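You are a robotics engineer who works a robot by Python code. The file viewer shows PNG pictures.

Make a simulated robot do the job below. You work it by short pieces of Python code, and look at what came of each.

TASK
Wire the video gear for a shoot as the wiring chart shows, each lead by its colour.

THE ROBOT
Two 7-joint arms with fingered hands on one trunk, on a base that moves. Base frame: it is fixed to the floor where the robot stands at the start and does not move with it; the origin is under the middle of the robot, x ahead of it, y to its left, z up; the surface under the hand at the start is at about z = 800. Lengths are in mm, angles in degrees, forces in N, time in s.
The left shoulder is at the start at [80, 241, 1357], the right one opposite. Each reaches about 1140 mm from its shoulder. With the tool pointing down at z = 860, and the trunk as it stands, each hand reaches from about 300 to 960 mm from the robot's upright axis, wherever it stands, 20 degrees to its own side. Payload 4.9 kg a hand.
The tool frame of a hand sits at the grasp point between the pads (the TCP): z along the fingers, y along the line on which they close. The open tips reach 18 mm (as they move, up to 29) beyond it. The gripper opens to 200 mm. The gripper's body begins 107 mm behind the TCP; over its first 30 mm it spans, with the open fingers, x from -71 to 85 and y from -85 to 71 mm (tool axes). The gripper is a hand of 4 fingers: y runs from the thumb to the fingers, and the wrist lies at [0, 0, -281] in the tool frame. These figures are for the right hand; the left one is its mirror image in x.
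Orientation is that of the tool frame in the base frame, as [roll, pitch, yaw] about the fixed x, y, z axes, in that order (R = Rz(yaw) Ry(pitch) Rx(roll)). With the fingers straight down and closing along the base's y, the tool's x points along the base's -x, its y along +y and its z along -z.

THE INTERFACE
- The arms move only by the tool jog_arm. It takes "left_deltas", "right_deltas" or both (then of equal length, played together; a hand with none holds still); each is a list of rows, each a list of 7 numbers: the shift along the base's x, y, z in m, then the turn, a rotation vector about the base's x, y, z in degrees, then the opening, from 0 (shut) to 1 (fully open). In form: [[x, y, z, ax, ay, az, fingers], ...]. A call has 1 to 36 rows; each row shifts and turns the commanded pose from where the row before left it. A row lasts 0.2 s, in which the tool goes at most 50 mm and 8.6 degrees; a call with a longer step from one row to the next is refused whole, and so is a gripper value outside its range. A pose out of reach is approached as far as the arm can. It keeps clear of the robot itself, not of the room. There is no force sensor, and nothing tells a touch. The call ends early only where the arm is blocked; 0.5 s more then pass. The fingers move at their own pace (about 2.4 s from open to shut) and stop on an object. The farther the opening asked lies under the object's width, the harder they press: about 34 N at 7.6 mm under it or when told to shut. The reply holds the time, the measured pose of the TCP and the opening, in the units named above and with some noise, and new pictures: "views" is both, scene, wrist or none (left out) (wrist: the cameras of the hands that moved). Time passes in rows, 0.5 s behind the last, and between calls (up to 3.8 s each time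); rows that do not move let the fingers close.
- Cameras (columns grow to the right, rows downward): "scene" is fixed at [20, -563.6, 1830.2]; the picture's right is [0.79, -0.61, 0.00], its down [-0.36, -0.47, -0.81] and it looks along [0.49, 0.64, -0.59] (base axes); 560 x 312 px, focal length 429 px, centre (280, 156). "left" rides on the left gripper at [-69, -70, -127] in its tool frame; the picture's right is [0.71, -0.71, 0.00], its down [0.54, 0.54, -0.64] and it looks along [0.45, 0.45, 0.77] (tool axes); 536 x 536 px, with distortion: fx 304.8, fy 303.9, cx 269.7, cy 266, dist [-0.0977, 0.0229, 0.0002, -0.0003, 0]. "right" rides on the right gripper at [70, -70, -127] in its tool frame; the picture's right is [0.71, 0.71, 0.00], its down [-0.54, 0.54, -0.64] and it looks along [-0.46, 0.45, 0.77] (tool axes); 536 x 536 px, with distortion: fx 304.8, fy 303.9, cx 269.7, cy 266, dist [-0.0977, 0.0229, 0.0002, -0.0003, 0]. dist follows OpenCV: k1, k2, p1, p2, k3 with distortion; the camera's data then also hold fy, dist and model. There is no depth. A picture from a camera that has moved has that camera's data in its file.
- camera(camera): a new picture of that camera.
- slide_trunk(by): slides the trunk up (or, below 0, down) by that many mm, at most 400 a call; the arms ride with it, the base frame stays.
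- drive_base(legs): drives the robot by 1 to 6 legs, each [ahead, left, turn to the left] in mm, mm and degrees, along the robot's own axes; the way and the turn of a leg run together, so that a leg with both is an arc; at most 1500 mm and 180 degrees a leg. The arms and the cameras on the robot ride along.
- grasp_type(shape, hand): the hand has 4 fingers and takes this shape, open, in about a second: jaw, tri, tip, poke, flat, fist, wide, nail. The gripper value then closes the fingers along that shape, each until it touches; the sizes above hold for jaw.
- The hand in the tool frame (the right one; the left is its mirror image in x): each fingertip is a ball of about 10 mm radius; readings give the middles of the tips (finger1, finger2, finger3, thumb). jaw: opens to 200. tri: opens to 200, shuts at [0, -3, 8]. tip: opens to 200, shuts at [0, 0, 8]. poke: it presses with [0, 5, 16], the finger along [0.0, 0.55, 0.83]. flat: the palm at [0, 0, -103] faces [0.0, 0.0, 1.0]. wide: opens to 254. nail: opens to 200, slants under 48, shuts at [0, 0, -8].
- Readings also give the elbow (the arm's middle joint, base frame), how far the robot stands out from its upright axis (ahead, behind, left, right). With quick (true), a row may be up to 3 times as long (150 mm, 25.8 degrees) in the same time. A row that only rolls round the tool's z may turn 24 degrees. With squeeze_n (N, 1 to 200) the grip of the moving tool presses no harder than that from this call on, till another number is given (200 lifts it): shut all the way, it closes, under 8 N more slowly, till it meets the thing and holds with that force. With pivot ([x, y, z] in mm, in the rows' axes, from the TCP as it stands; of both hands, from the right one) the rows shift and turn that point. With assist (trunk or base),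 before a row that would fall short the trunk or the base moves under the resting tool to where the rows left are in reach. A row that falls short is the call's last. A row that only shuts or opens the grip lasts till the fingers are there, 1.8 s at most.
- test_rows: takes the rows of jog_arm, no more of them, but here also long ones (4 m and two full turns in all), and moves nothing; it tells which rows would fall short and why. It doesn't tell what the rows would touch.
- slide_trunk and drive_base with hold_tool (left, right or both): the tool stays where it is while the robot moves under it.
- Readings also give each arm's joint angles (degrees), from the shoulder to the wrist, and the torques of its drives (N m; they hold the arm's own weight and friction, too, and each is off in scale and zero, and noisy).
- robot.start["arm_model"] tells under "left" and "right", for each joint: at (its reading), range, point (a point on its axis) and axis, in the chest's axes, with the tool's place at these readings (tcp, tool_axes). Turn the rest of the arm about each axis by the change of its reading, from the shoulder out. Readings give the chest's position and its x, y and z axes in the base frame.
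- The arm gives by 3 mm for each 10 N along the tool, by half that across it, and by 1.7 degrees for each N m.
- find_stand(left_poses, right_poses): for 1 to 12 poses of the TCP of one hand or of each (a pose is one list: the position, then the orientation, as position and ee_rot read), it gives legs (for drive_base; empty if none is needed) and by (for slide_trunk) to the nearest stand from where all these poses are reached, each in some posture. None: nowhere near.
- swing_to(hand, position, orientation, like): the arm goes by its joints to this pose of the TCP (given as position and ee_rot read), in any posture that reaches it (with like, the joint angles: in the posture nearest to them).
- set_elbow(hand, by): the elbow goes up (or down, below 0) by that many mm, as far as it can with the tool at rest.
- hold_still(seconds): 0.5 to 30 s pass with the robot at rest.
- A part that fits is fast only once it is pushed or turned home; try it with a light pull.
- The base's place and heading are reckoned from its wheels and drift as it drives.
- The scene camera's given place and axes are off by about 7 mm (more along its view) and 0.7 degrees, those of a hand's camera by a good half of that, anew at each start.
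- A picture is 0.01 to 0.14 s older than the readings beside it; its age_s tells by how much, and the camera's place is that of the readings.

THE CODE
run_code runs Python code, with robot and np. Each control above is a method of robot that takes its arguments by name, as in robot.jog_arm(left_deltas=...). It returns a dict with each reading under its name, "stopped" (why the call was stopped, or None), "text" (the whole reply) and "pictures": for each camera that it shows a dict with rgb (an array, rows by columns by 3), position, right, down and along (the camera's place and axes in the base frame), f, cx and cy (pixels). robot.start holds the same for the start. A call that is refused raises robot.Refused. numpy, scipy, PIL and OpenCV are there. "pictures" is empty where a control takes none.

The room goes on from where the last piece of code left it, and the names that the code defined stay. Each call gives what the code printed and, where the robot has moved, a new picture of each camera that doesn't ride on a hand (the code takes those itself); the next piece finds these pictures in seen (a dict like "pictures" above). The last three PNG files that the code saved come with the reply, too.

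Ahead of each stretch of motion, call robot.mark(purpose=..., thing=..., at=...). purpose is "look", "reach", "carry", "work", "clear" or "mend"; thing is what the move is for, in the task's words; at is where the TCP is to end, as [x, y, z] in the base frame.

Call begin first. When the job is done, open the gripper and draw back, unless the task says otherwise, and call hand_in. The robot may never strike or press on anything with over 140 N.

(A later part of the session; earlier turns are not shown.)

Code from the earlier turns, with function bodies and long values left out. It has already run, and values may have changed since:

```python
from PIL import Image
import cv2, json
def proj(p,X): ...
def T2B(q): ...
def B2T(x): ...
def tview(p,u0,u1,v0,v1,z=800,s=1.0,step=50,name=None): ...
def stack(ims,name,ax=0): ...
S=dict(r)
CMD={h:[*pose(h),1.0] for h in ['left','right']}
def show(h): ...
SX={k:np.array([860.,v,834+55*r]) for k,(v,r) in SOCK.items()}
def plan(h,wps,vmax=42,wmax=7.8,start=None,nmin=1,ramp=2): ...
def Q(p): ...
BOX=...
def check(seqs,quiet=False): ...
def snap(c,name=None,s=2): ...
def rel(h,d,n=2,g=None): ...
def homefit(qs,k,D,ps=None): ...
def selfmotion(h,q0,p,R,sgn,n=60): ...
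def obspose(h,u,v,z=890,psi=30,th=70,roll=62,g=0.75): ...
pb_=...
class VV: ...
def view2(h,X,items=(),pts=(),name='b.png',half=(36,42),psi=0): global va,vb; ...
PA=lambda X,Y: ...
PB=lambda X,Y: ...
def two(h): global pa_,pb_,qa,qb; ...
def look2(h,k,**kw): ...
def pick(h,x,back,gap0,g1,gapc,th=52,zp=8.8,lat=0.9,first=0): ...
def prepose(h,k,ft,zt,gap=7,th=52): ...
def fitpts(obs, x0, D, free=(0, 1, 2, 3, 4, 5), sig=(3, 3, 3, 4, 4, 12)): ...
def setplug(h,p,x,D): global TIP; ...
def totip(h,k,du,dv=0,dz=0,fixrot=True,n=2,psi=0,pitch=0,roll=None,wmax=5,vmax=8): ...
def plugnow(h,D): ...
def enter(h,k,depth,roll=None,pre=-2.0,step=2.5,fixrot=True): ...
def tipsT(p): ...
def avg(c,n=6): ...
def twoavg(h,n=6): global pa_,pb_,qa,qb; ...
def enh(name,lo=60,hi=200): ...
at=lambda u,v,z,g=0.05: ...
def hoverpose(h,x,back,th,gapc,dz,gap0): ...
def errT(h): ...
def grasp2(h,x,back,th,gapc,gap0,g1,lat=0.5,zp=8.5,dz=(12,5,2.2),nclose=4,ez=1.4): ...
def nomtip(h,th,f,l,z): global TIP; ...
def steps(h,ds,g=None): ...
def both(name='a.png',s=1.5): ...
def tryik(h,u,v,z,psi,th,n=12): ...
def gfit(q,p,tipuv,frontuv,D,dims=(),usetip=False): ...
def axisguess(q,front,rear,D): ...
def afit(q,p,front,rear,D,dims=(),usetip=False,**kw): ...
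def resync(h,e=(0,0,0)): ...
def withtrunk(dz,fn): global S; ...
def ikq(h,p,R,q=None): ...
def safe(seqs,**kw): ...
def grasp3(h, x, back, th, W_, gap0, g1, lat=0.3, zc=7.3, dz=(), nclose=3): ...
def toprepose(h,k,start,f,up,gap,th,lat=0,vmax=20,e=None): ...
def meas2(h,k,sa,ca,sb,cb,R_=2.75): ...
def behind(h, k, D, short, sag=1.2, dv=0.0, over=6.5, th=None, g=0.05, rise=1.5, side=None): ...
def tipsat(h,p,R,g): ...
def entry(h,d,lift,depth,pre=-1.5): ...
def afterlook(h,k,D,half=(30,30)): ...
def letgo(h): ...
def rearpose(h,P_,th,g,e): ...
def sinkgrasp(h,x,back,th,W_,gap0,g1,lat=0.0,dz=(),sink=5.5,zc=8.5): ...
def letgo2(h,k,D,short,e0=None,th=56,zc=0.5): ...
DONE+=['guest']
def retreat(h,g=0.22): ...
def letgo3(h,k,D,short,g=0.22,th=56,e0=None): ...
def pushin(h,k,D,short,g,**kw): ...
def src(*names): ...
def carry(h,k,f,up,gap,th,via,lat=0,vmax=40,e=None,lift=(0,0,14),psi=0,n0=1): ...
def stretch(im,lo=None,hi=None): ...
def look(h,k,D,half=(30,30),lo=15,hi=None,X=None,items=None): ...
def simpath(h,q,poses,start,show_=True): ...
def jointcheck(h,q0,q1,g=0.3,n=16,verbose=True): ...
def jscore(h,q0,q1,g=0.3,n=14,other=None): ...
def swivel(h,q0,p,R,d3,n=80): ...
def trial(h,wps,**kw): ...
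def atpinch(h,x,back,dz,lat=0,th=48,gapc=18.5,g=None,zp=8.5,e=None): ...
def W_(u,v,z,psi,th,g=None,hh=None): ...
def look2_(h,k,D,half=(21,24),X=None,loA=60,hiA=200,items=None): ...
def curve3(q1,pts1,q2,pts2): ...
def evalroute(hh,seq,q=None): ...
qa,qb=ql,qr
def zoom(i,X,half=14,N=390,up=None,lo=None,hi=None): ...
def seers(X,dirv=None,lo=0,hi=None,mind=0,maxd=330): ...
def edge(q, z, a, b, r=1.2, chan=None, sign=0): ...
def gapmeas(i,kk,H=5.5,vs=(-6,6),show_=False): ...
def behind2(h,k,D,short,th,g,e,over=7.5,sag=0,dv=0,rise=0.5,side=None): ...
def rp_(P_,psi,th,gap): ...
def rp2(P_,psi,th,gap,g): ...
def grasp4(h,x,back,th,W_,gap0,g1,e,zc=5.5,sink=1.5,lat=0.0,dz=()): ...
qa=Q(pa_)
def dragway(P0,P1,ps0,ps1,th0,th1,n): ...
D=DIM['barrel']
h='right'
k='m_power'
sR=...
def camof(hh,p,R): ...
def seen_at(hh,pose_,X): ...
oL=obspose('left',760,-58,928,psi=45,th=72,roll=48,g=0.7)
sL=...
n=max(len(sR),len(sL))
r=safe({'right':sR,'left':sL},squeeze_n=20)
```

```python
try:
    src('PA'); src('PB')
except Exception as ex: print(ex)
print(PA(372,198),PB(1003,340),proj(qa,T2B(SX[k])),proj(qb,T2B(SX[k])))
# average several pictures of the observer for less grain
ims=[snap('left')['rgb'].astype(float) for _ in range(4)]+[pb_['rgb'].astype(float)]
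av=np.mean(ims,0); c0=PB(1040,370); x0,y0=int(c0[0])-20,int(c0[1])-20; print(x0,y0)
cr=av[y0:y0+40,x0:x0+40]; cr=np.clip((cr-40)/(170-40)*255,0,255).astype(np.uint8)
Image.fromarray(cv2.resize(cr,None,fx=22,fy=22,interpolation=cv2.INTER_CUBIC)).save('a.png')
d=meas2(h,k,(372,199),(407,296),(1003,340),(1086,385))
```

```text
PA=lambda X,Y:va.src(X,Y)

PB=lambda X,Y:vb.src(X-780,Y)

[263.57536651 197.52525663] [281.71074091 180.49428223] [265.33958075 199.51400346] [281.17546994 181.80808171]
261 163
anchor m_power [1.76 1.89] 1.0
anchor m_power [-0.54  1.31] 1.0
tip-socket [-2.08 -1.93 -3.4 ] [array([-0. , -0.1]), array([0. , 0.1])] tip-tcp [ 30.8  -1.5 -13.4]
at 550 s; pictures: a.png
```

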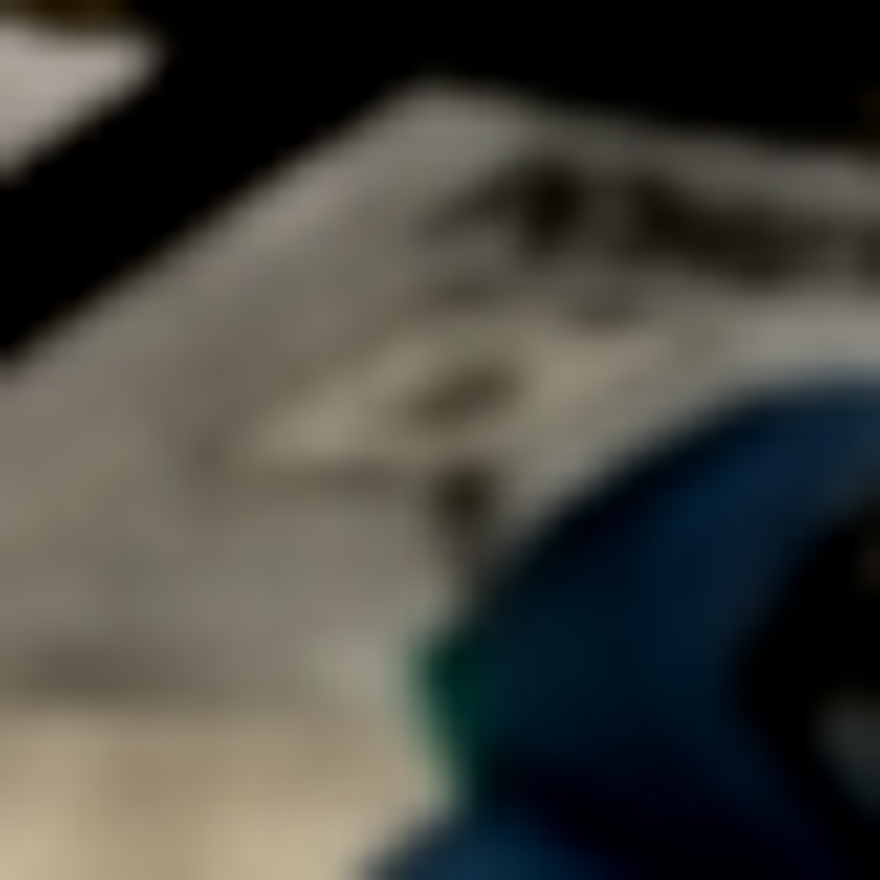

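```python
robot.mark(purpose='work',thing='teal plug into the monitor POWER socket',at=[float(a) for a in T2B(SX[k]+[-18,0,13])])
s=steps(h,[(0,1.4,2.4),(0.3,1.9,3.2)])
r=safe({h:s},squeeze_n=20); show(h)
look(h,k,D,half=(22,24),X=T2B(SX[k]+[-10,0,0]),items=[])
def avgview(hh,c0,n=3,half=20,lo=40,hi=170,name='a.png',first=None):
    ims=[snap(hh)['rgb'].astype(float) for _ in range(n)]+([first['rgb'].astype(float)] if first else [])
    av=np.mean(ims,0); x0,y0=int(c0[0])-half,int(c0[1])-half; print('origin',x0,y0,'scale',880/(2*half))
    cr=np.clip((av[y0:y0+2*half,x0:x0+2*half]-lo)/(hi-lo)*255,0,255).astype(np.uint8)
    Image.fromarray(cv2.resize(cr,(880,880),interpolation=cv2.INTER_CUBIC)).save(name)
avgview('left',(281,183),first=pb_)
```

```text
2 rows {}
right T [ 822.  -230.1  853.4] err [-0.5 -1.3 -0.7] rerr [ 0.22 -0.07  0.18] gap 14.2 q [27.0, 96.2, -125.5, 97.5, 36.5, -43.6, -128.6] elbowT [ 415. -491. 1307.] t 550.7 stop None
right T [ 822.  -230.1  853.4] err [-0.5 -1.3 -0.7] rerr [ 0.22 -0.07  0.18] gap 14.2 q [27.0, 96.2, -125.5, 97.5, 36.5, -43.6, -128.6] elbowT [ 415. -491. 1307.] t 550.7 stop None
[[8.7, 0.2, 4.0], [3.8, 12.3, 6.0], [-12.3, -2.9, 5.8], [-0.5, -10.2, 5.6]]
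[[829.2, -236.3, 854.4], [821.6, -241.4, 844.9], [821.0, -219.3, 844.7], [830.9, -222.5, 853.9]]
origin 261 163 scale 22.0
at 553 s; pictures: scene, b.png, a.png
```

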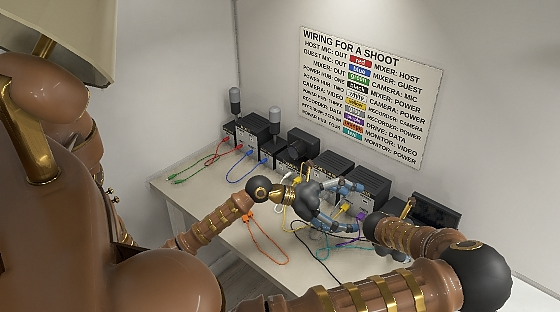

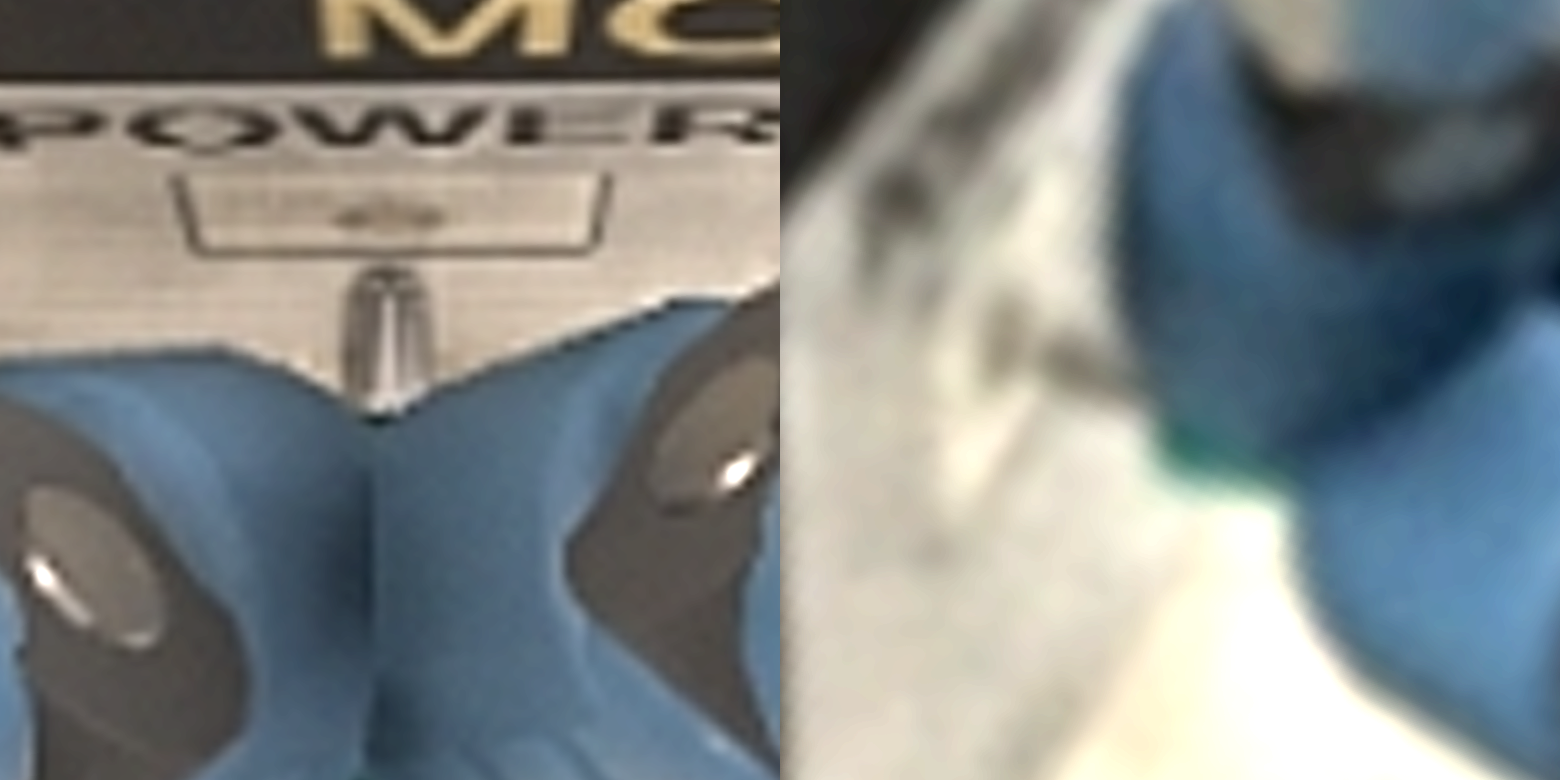

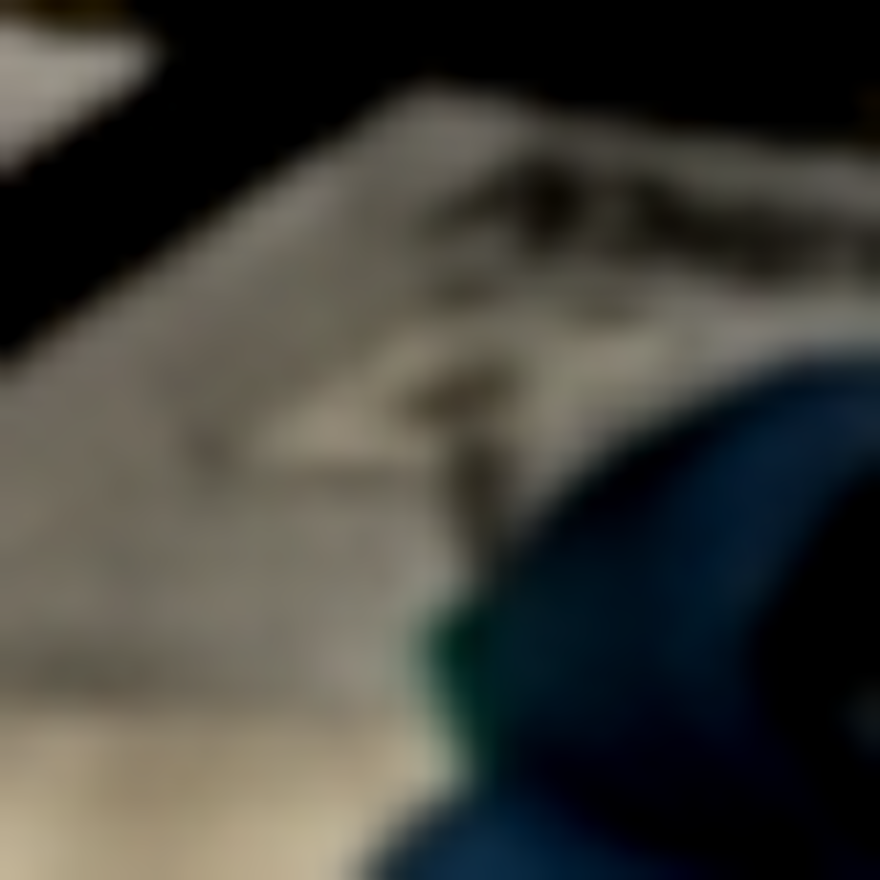

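```python
d=meas2(h,k,(389,217),(388,310),(1003,340),(1075,362))
assert abs(d[1])<1 and abs(d[2])<1.6
d[2]*=0.7
s=entry(h,d,4.5,12)
r=safe({h:s},squeeze_n=20); show(h)
look(h,k,D,half=(22,24),X=T2B(SX[k]+[-10,0,0]),items=[])
```

```text
anchor m_power [0.1  0.11] 1.0
anchor m_power [-0.53  1.31] 1.0
tip-socket [-2.32  0.12 -0.53] [array([-0.1, -0.4]), array([0.1, 0.2])] tip-tcp [ 32.1  -0.2 -13.7]
7 rows {'dev': (-3.6, ('right', 'mon', 'tip', 6))}
right T [ 835.1 -229.9  858.3] err [-1.8  1.  -0.7] rerr [0.15 0.2  0.24] gap 13.3 q [26.0, 96.7, -125.7, 95.2, 39.0, -41.9, -130.4] elbowT [ 418. -489. 1311.] t 557.0 stop None
right T [ 835.1 -229.9  858.3] err [-1.8  1.  -0.7] rerr [0.15 0.2  0.24] gap 13.3 q [26.0, 96.7, -125.7, 95.2, 39.0, -41.9, -130.4] elbowT [ 418. -489. 1311.] t 557.0 stop None
[[9.2, 0.9, 3.5], [1.5, 13.2, 7.6], [-13.2, -3.6, 5.9], [-0.5, -10.2, 5.6]]
[[841.8, -237.0, 859.6], [834.0, -240.3, 847.1], [833.9, -218.0, 849.4], [843.9, -222.3, 858.7]]
at 557 s; pictures: scene, b.png
```

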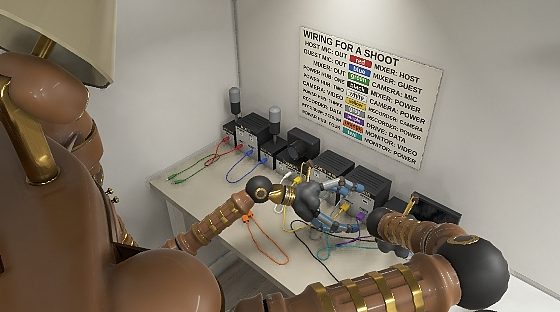

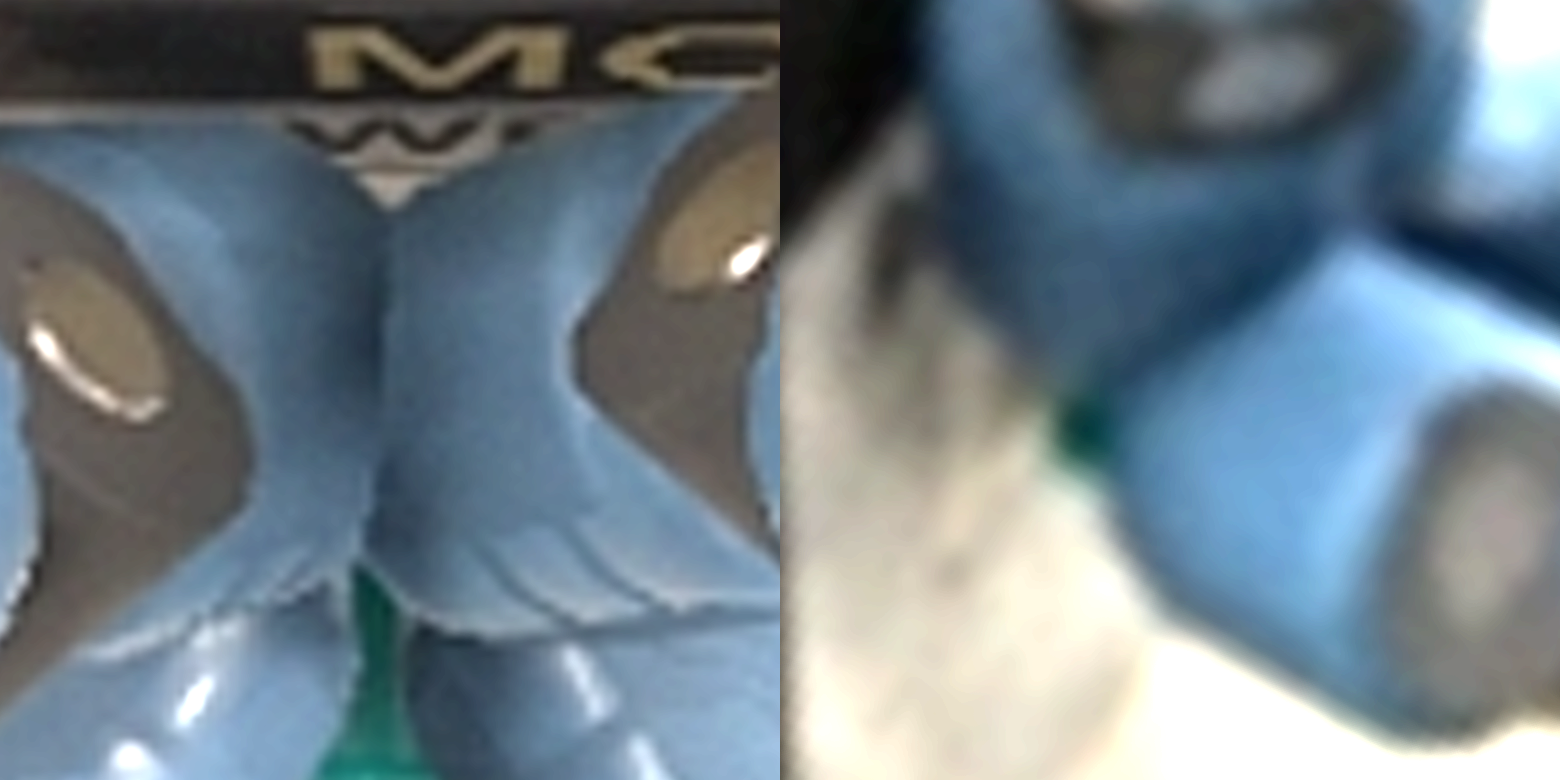

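```python
it=[(np.r_[SX[k]+[-4,0,0],0,0,0],D)]
view2(h,T2B(SX[k]+[-22,0,0]),items=it,half=(34,34))
g=vb.img(gain=False); stack([va.img(it),stretch(vb.img(it,gain=False),15,np.percentile(g,80)*1.15)],'b.png',1)
```

```text
at 557 s; pictures: b.png
```

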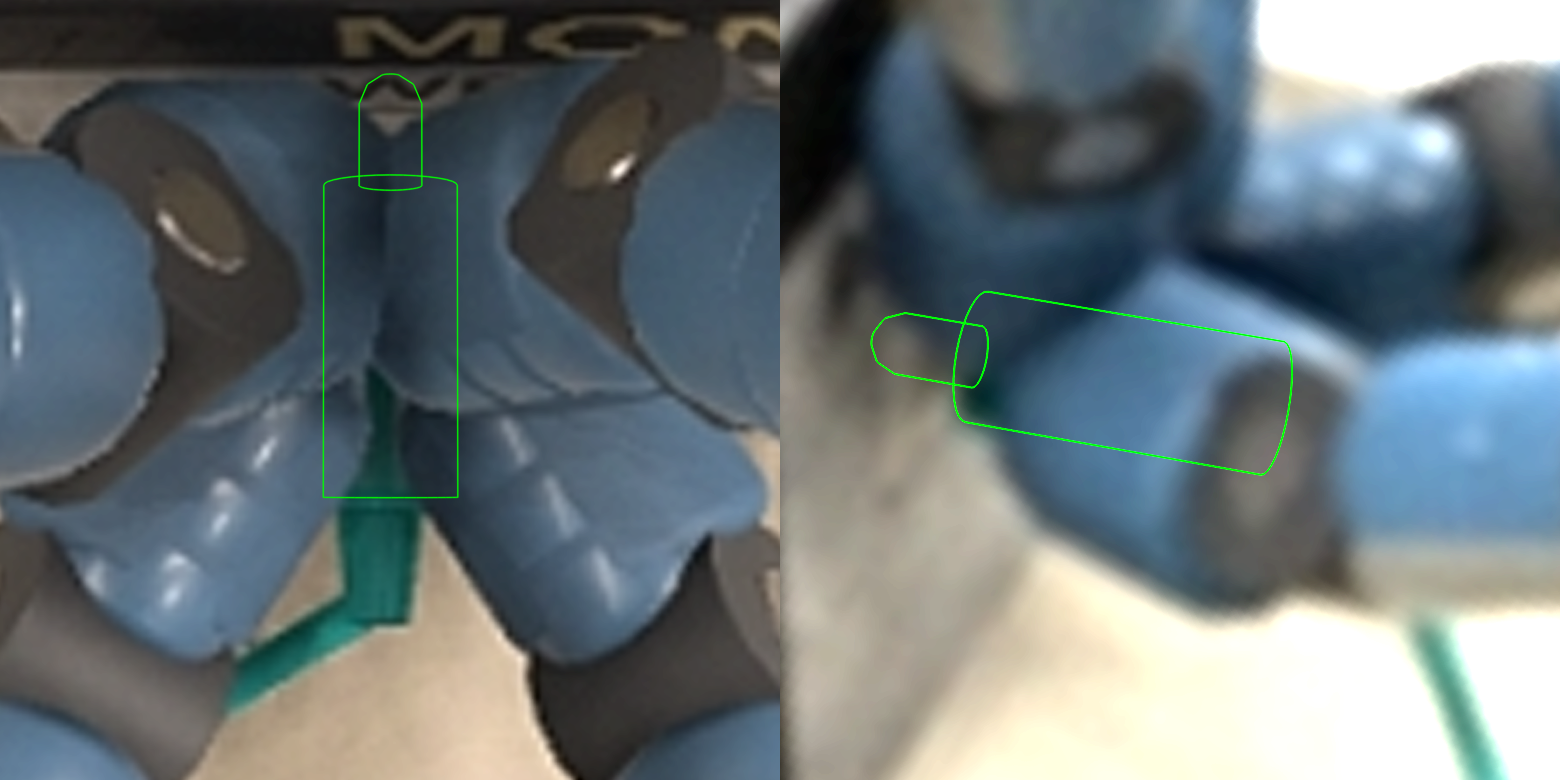

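```python
s=steps(h,[(1.8,-0.3,0.4)])
r=safe({h:s},squeeze_n=20); show(h)
look(h,k,D,half=(34,34),X=T2B(SX[k]+[-22,0,0]),items=it)
```

```text
1 rows {'dev': (-5.4, ('right', 'mon', 'tip', 0))}
right T [ 835.1 -229.5  859. ] err [-3.6  1.7 -0.4] rerr [0.15 0.2  0.24] gap 13.1 q [25.9, 96.8, -125.7, 95.1, 39.2, -41.8, -130.5] elbowT [ 423. -485. 1312.] t 557.9 stop None
right T [ 835.1 -229.5  859. ] err [-3.6  1.7 -0.4] rerr [0.15 0.2  0.24] gap 13.1 q [25.9, 96.8, -125.7, 95.1, 39.2, -41.8, -130.5] elbowT [ 423. -485. 1312.] t 557.9 stop None
[[9.2, 0.9, 3.5], [1.4, 13.3, 7.7], [-13.2, -3.6, 5.9], [-0.5, -10.2, 5.6]]
[[841.9, -236.6, 860.3], [834.0, -239.9, 847.6], [833.9, -217.6, 850.1], [843.9, -221.9, 859.4]]
at 558 s; pictures: scene, b.png
```

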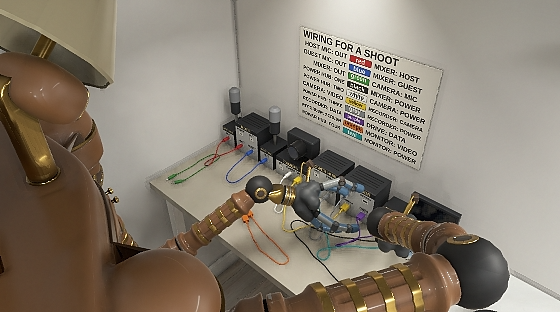

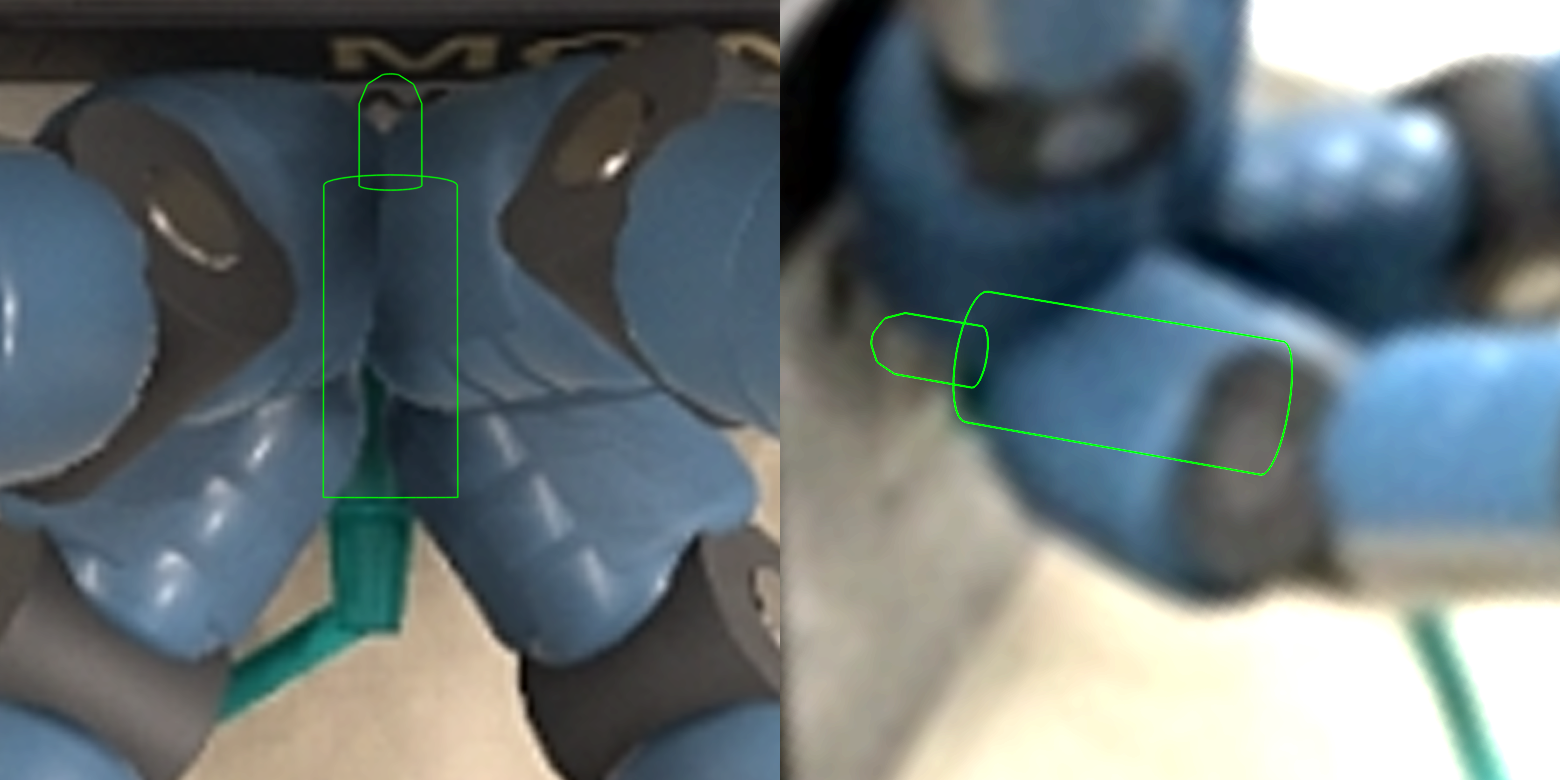

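```python
s=letgo2(h,k,D,4.2)
r=safe({h:s},squeeze_n=2); show(h)
look(h,k,D,half=(34,34),X=T2B(SX[k]+[-22,0,0]),items=it)
```

```text
5 rows {'dev': (-2.1, ('right', 'mon', 'tip', 0))}
right T [ 811.7 -231.2  856.6] err [-0.5 -0.5 -0.1] rerr [-0.09 -0.28  0.13] gap 22.5 q [32.4, 87.8, -123.9, 103.2, 9.0, -53.7, -117.2] elbowT [ 391. -523. 1244.] t 559.4 stop None
right T [ 811.7 -231.2  856.6] err [-0.5 -0.5 -0.1] rerr [-0.09 -0.28  0.13] gap 22.5 q [32.4, 87.8, -123.9, 103.2, 9.0, -53.7, -117.2] elbowT [ 391. -523. 1244.] t 559.4 stop None
[[20.8, 0.2, 8.3], [0.1, 19.8, 8.9], [-19.2, 0.8, 8.3], [0.5, -20.7, 8.4]]
[[826.7, -246.0, 864.1], [811.4, -245.3, 840.1], [810.7, -218.2, 840.2], [827.0, -216.9, 864.4]]
at 559 s; pictures: scene, b.png
```

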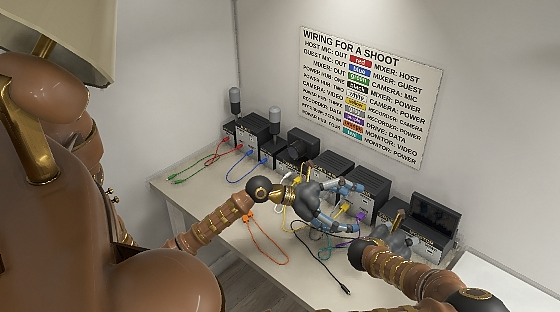

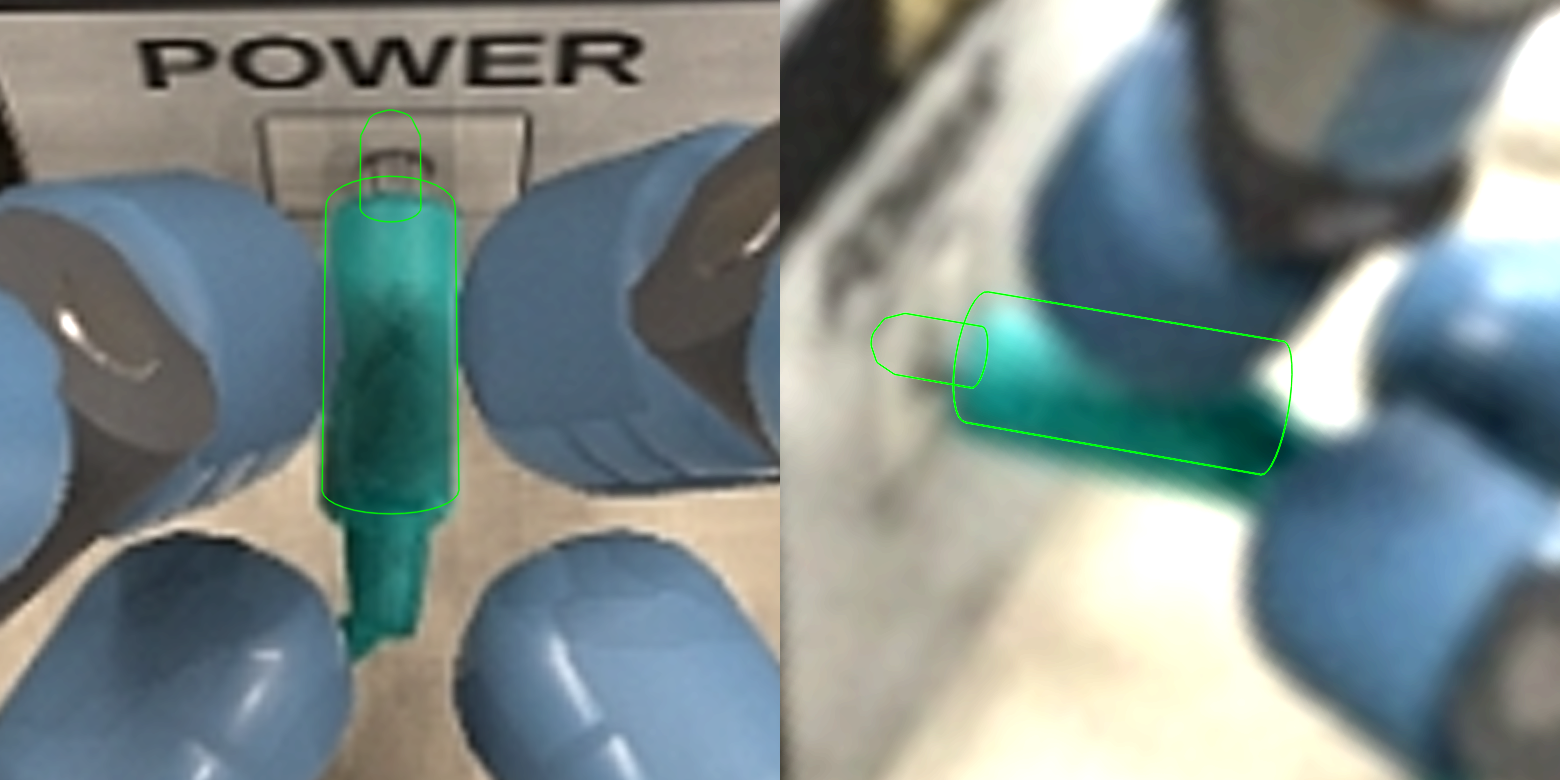

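```python
s=behind(h,k,D,4.5,sag=1.6,over=8,rise=2.2,g=0.025)
r=safe({h:s},squeeze_n=200); show(h)
look(h,k,D,half=(34,34),X=T2B(SX[k]+[-22,0,0]))
```

```text
7 rows {'dev': (6.0, ('right', 'mon', 'tip', 6))}
right T [ 819.1 -231.5  851.5] err [-9.4  0.2 -1.3] rerr [0.29 0.49 0.28] gap 5.0 q [31.4, 87.8, -124.0, 101.1, 10.4, -51.8, -117.7] elbowT [ 397. -516. 1243.] t 561.3 stop None
right T [ 819.1 -231.5  851.5] err [-9.4  0.2 -1.3] rerr [0.29 0.49 0.28] gap 5.0 q [31.4, 87.8, -124.0, 101.1, 10.4, -51.8, -117.7] elbowT [ 397. -516. 1243.] t 561.3 stop None
[[12.7, 1.2, 7.7], [-0.4, 16.1, 9.9], [-15.8, 0.0, 10.6], [-0.3, -12.3, 7.9]]
[[830.0, -241.3, 853.8], [820.7, -242.5, 836.2], [821.4, -220.2, 836.3], [830.3, -222.5, 854.1]]
at 561 s; pictures: scene, b.png
```

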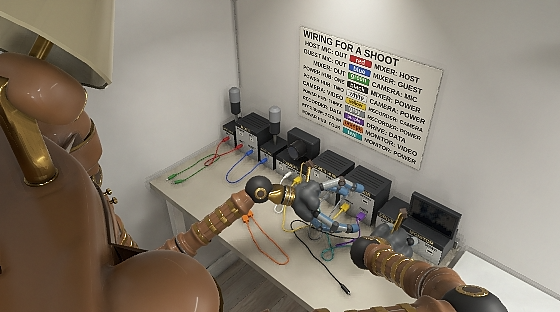

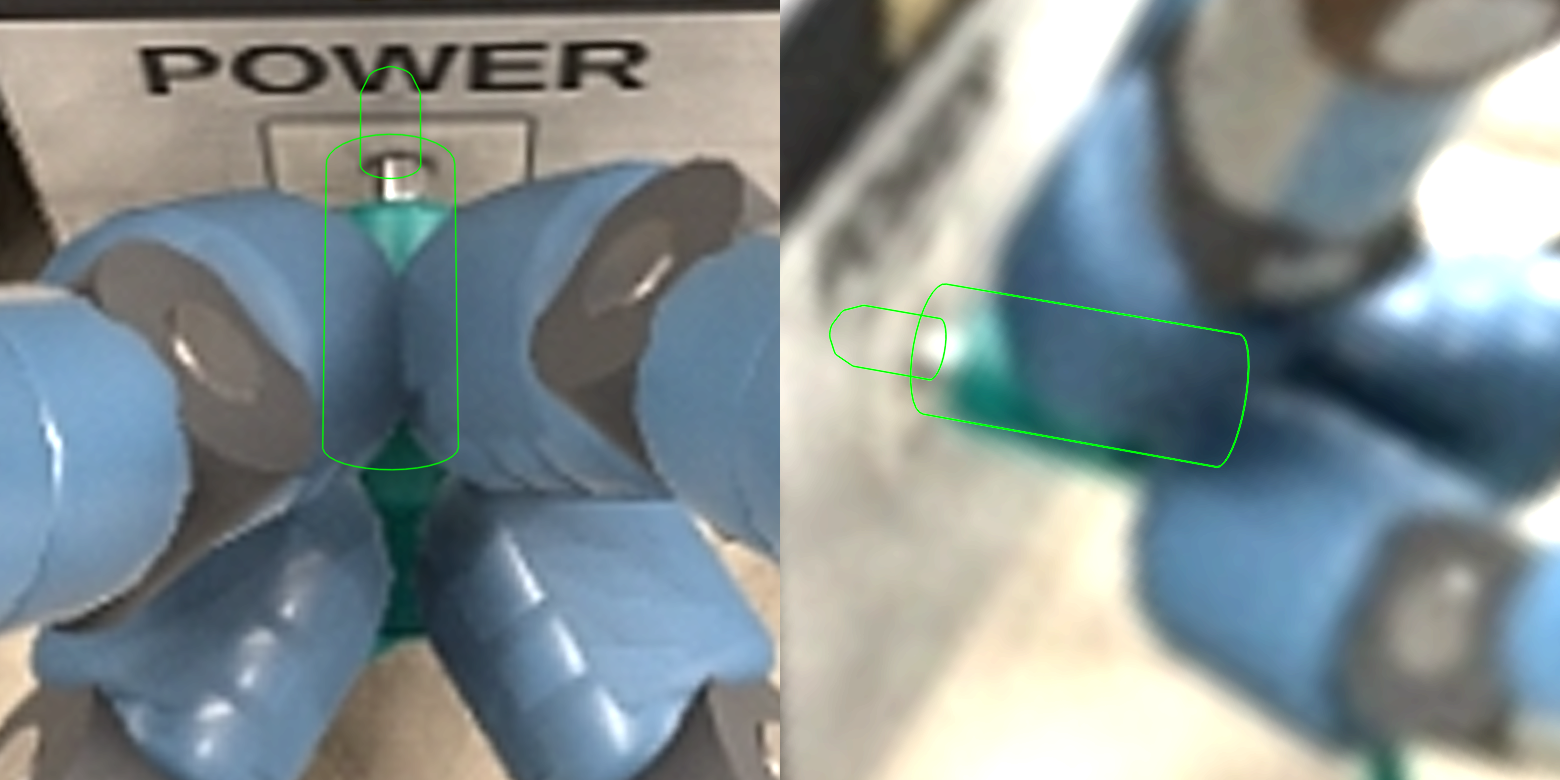

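```python
s=steps(h,[(-3.5,0.3,1.5),(-4,0.5,3.5),(-2.5,0.5,4.6),(-0.5,0.5,5.0)])
r=safe({h:s},squeeze_n=200); show(h)
look(h,k,D,half=(34,34),X=T2B(SX[k]+[-22,0,0]))
```

```text
4 rows {'dev': (6.5, ('right', 'mon', 'tip', 3))}
right T [ 821.  -230.2  857. ] err [-6.9  1.  -0.8] rerr [0.02 0.15 0.2 ] gap 4.6 q [31.5, 88.2, -123.8, 101.3, 10.5, -52.0, -117.8] elbowT [ 400. -518. 1245.] t 562.6 stop None
right T [ 821.  -230.2  857. ] err [-6.9  1.  -0.8] rerr [0.02 0.15 0.2 ] gap 4.6 q [31.5, 88.2, -123.8, 101.3, 10.5, -52.0, -117.8] elbowT [ 400. -518. 1245.] t 562.6 stop None
[[13.4, -0.6, 8.9], [0.9, 12.8, 8.9], [-13.9, -1.4, 8.4], [0.5, -13.3, 7.9]]
[[834.0, -239.2, 860.2], [823.7, -239.9, 845.0], [823.0, -219.4, 845.0], [833.0, -221.1, 860.6]]
at 563 s; pictures: scene, b.png
```

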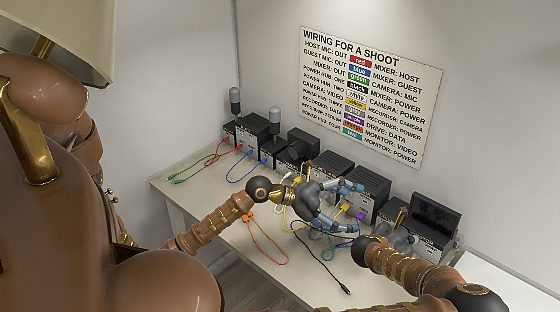

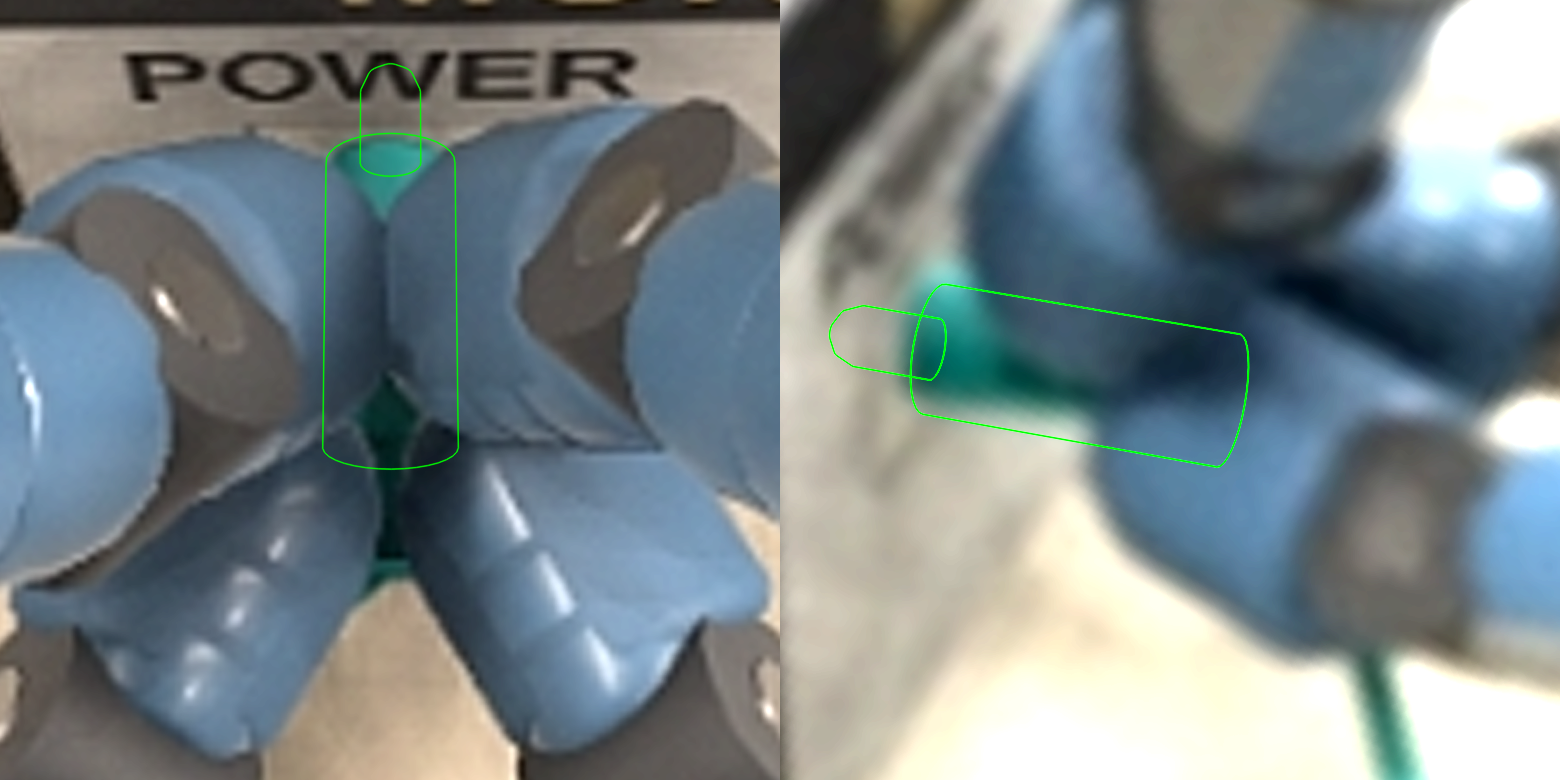

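```python
s=steps(h,[(-6.5,0,0)])+steps(h,[(-10,0,2),(-18,0,10),(-34,-4,30)],g=0.18)
robot.mark(purpose='clear',thing='teal plug in the monitor POWER socket',at=[float(a) for a in s[-1][0]])
r=safe({h:s},squeeze_n=2); show(h)
look(h,k,D,half=(34,34),X=T2B(SX[k]+[-22,0,0])); both()
sc=snap('scene'); qs_=Q(sc)
tview(qs_,480,900,-350,660,805,1.2,50,'c.png')
```

```text
4 rows {}
right T [ 793.1 -236.1  888. ] err [-0.8 -1.   0.2] rerr [ 0.04 -0.3   0.09] gap 36.2 q [34.6, 91.2, -123.0, 108.7, 10.8, -55.4, -117.3] elbowT [ 381. -539. 1267.] t 563.9 stop None
right T [ 793.1 -236.1  888. ] err [-0.8 -1.   0.2] rerr [ 0.04 -0.3   0.09] gap 36.2 q [34.6, 91.2, -123.0, 108.7, 10.8, -55.4, -117.3] elbowT [ 381. -539. 1267.] t 563.9 stop None
[[28.2, -0.6, 8.4], [-0.3, 27.8, 7.8], [-28.1, -0.2, 7.6], [0.8, -28.5, 7.7]]
[[811.4, -255.6, 900.3], [788.6, -255.6, 867.1], [788.4, -216.1, 867.4], [811.0, -216.5, 901.0]]
at 564 s; pictures: scene, b.png, a.png, c.png
```

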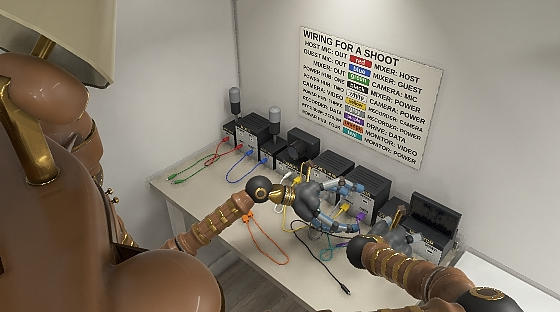

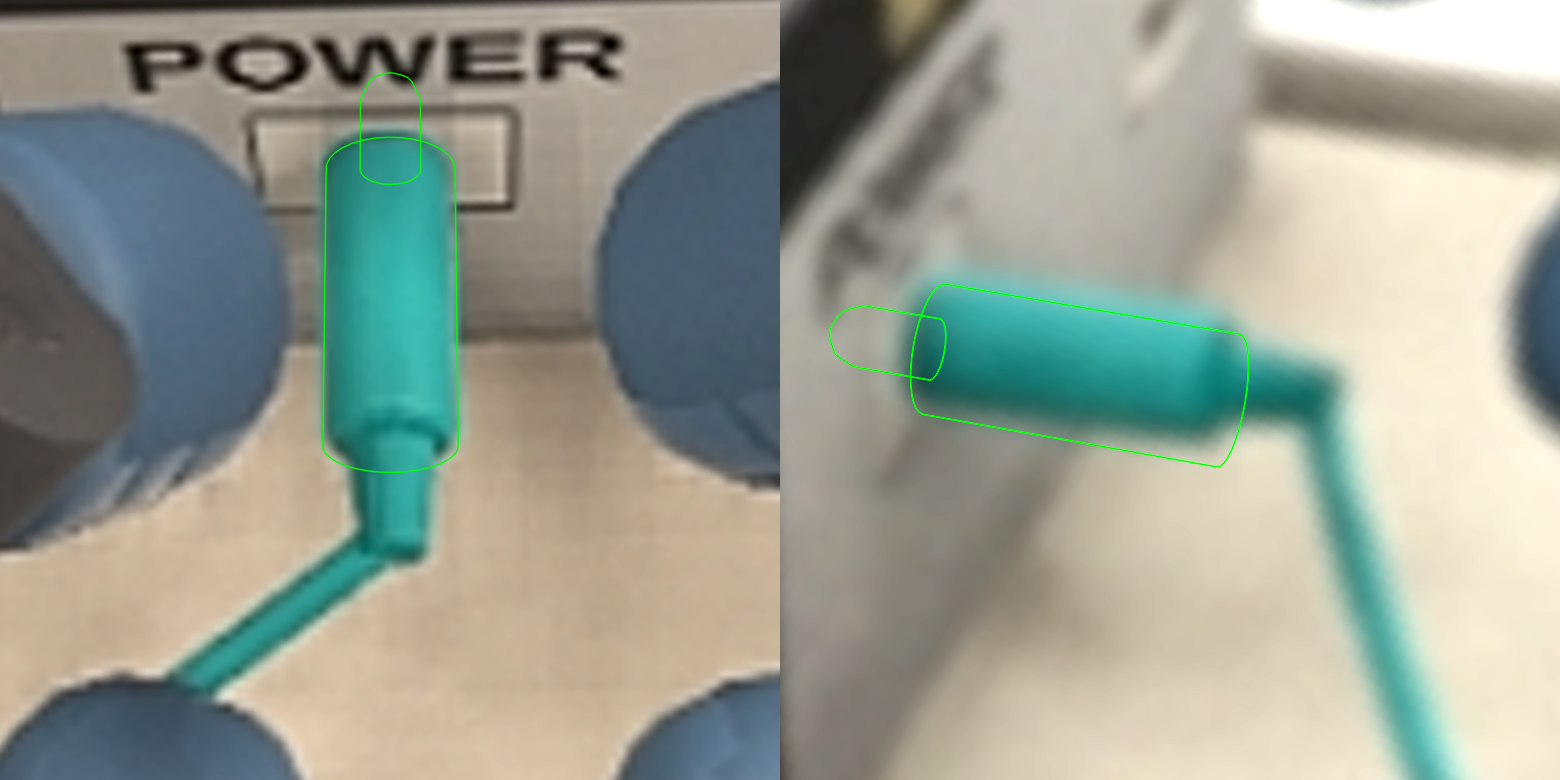

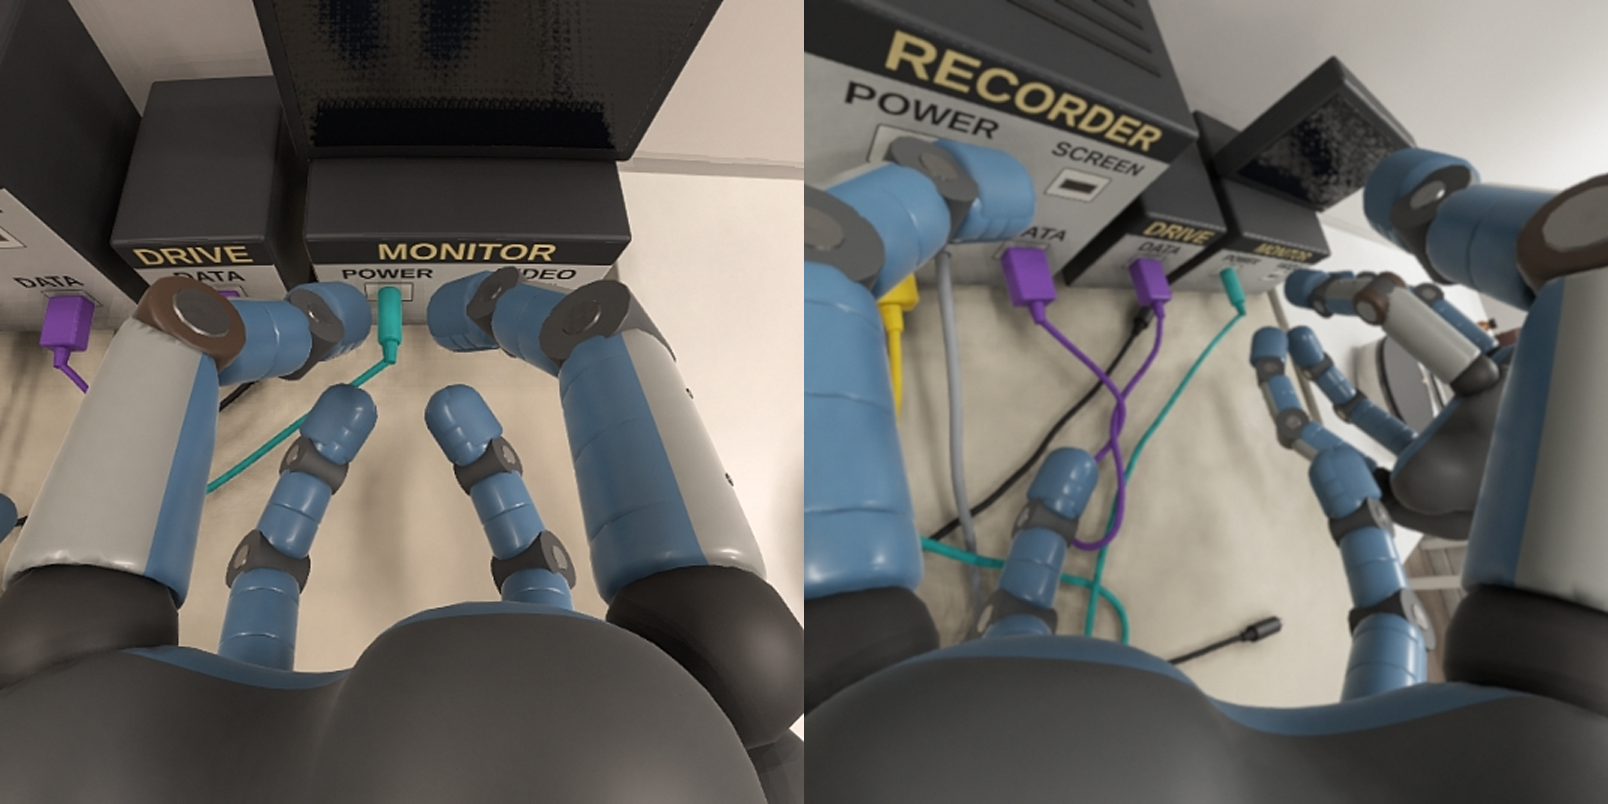

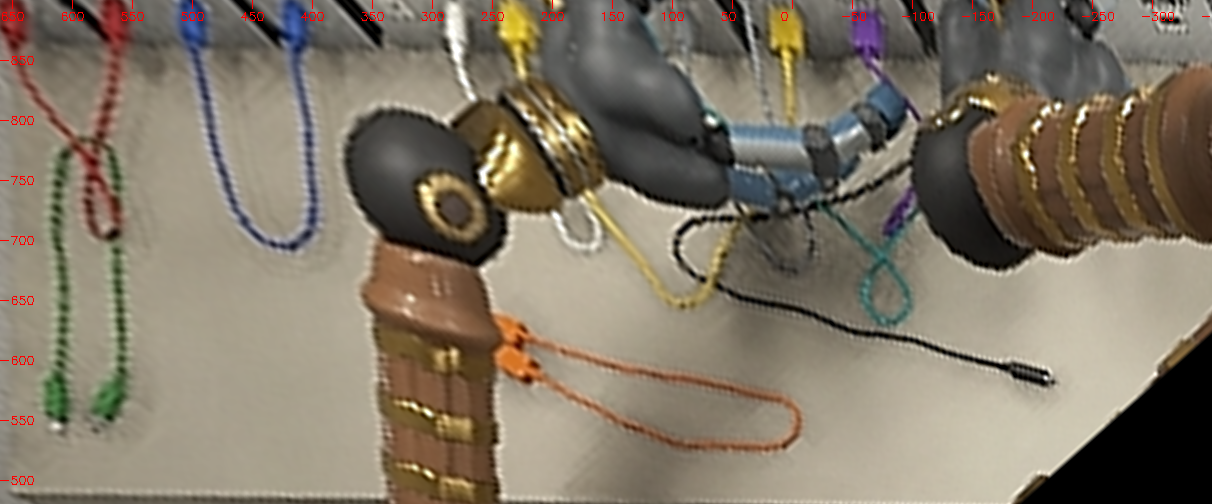

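```python
DONE.append('teal') if 'teal' not in DONE else None
print(DONE,BOX)
xB,_=afit(qb,pb_,((1279-804)/1.5,623/1.5),((1246-804)/1.5,636/1.5),D)
h='right'
hv=hoverpose(h,xB,22.8,42,11.7,26,30)
sR=plan(h,[W_(740,-240,930,-20,48,0.25,hh=h),W_(640,-190,915,-75,42,0.25,hh=h),hv],vmax=40,wmax=7.5)
r=evalroute(h,sR); print(r[:3]); print(np.array(r[3]).round()[::2]); qB=r[3][-1]
for name,wps in dict(a=[W_(570,-130,950,-85,42,hh=h),W_(510,0,1150,-45,35,hh=h),W_(455,130,1370,0,30,hh=h),W_(620,150,1150,0,42,hh=h),W_(815,140,906,0,42,hh=h)],
   b=[W_(570,-130,950,-85,42,hh=h),W_(510,0,1150,-30,42,hh=h),W_(455,130,1370,30,50,hh=h),W_(620,150,1150,15,42,hh=h),W_(815,140,906,0,42,hh=h)],
   c=[W_(570,-130,950,-85,42,hh=h),W_(510,0,1150,-25,50,hh=h),W_(455,130,1370,45,70,hh=h),W_(620,150,1150,25,55,hh=h),W_(815,140,906,0,42,hh=h)]).items():
    s=plan(h,wps,start=hv); r=evalroute(h,s,q=qB); print(name,len(s),r[:3]); print(np.array(r[3]).round()[::4])
print({k_:v for k_,v in S.items() if 'stand' in k_ or 'ahead' in k_ or 'reach' in k_})
```

```text
['host', 'mx_host', 'r_camera', 'c_video', 'c_power', 'two', 'guest', 'mx_guest', 'three', 'r_power', 'drive', 'r_data', 'four', 'teal'] {'host': (854, 945, 569, 639, 887), 'mixer': (854, 975, 434, 554, 941), 'guest': (854, 945, 349, 419, 887), 'cam': (854.5, 965, 187, 331, 887), 'lens': (862, 910, 229, 289, 957), 'cambody': (900, 955, 205, 313, 970), 'hub': (855, 975, 49, 169, 941), 'rec': (855.5, 975, -95, 33, 941), 'drive': (856, 950, -181, -111, 887), 'mon': (856, 950, -336, -196, 887), 'screen': (890, 940, -336, -196, 1000), 'mic1': (875, 920, 582, 626, 1045), 'mic2': (875, 920, 362, 406, 1045)}
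[ 594.6 -196.3  806.4 -105.7    0.     0. ] {} 0.39
(np.float64(0.3), -22, 0)
[[  33.   92. -122.  109.   16.  -58. -117.]
 [  31.   94. -117.  113.   30.  -72. -114.]
 [  27.   92. -114.  113.   39.  -86. -106.]
 [  22.   89. -111.  109.   45.  -98.  -97.]
 [  18.   86. -107.  104.   52. -108.  -88.]
 [  13.   86. -107.   99.   62. -111.  -75.]
 [  10.   83. -107.   92.   69. -114.  -64.]
 [   8.   80. -106.   85.   75. -115.  -54.]]
a 30 (np.float64(0.0), -16, 0)
[[   8.   82. -107.   87.   77. -115.  -52.]
 [   4.   97. -103.  108.   83. -115.  -61.]
 [   2.  106.  -89.  117.   87. -114.  -78.]
 [  -1.  114.  -73.  114.   91. -113. -104.]
 [  -3.  113.  -71.  110.   86. -108. -123.]
 [  -3.  105.  -86.  110.   66.  -97. -124.]
 [  -3.   96.  -98.  100.   52.  -85. -128.]
 [  -6.   86. -105.   80.   45.  -70. -134.]]
b 33 (np.float64(0.0), -16, 0)
[[   8.   82. -107.   87.   77. -115.  -52.]
 [   4.   96. -105.  108.   81. -114.  -61.]
 [   2.  106.  -95.  122.   79. -113.  -78.]
 [   5.  114.  -81.  130.   77. -106. -101.]
 [  10.  116.  -65.  130.   77.  -95. -131.]
 [   9.  110.  -73.  125.   69.  -88. -138.]
 [   4.  102.  -89.  114.   59.  -84. -136.]
 [  -0.   93.  -99.   98.   49.  -77. -135.]
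 [  -7.   84. -104.   76.   44.  -68. -136.]]
c 35 (np.float64(0.0), -16, 0)
[[   8.   82. -107.   87.   77. -115.  -52.]
 [   3.   97. -106.  108.   80. -115.  -60.]
 [  -0.  107. -101.  123.   76. -114.  -75.]
 [   3.  117.  -90.  136.   68. -106.  -93.]
 [  16.  120.  -76.  144.   57.  -89. -114.]
 [  24.  114.  -68.  142.   52.  -66. -137.]
 [  14.  109.  -88.  131.   44.  -71. -132.]
 [   5.  101. -101.  114.   42.  -72. -130.]
 [  -3.   91. -107.   89.   44.  -69. -131.]]
{'stands out': [856.0, 300.0, 374.0, 554.0], 'right hand out of reach, approached as far as the arm can': 'row 1'}
at 564 s; pictures: none, as the robot has not moved
```

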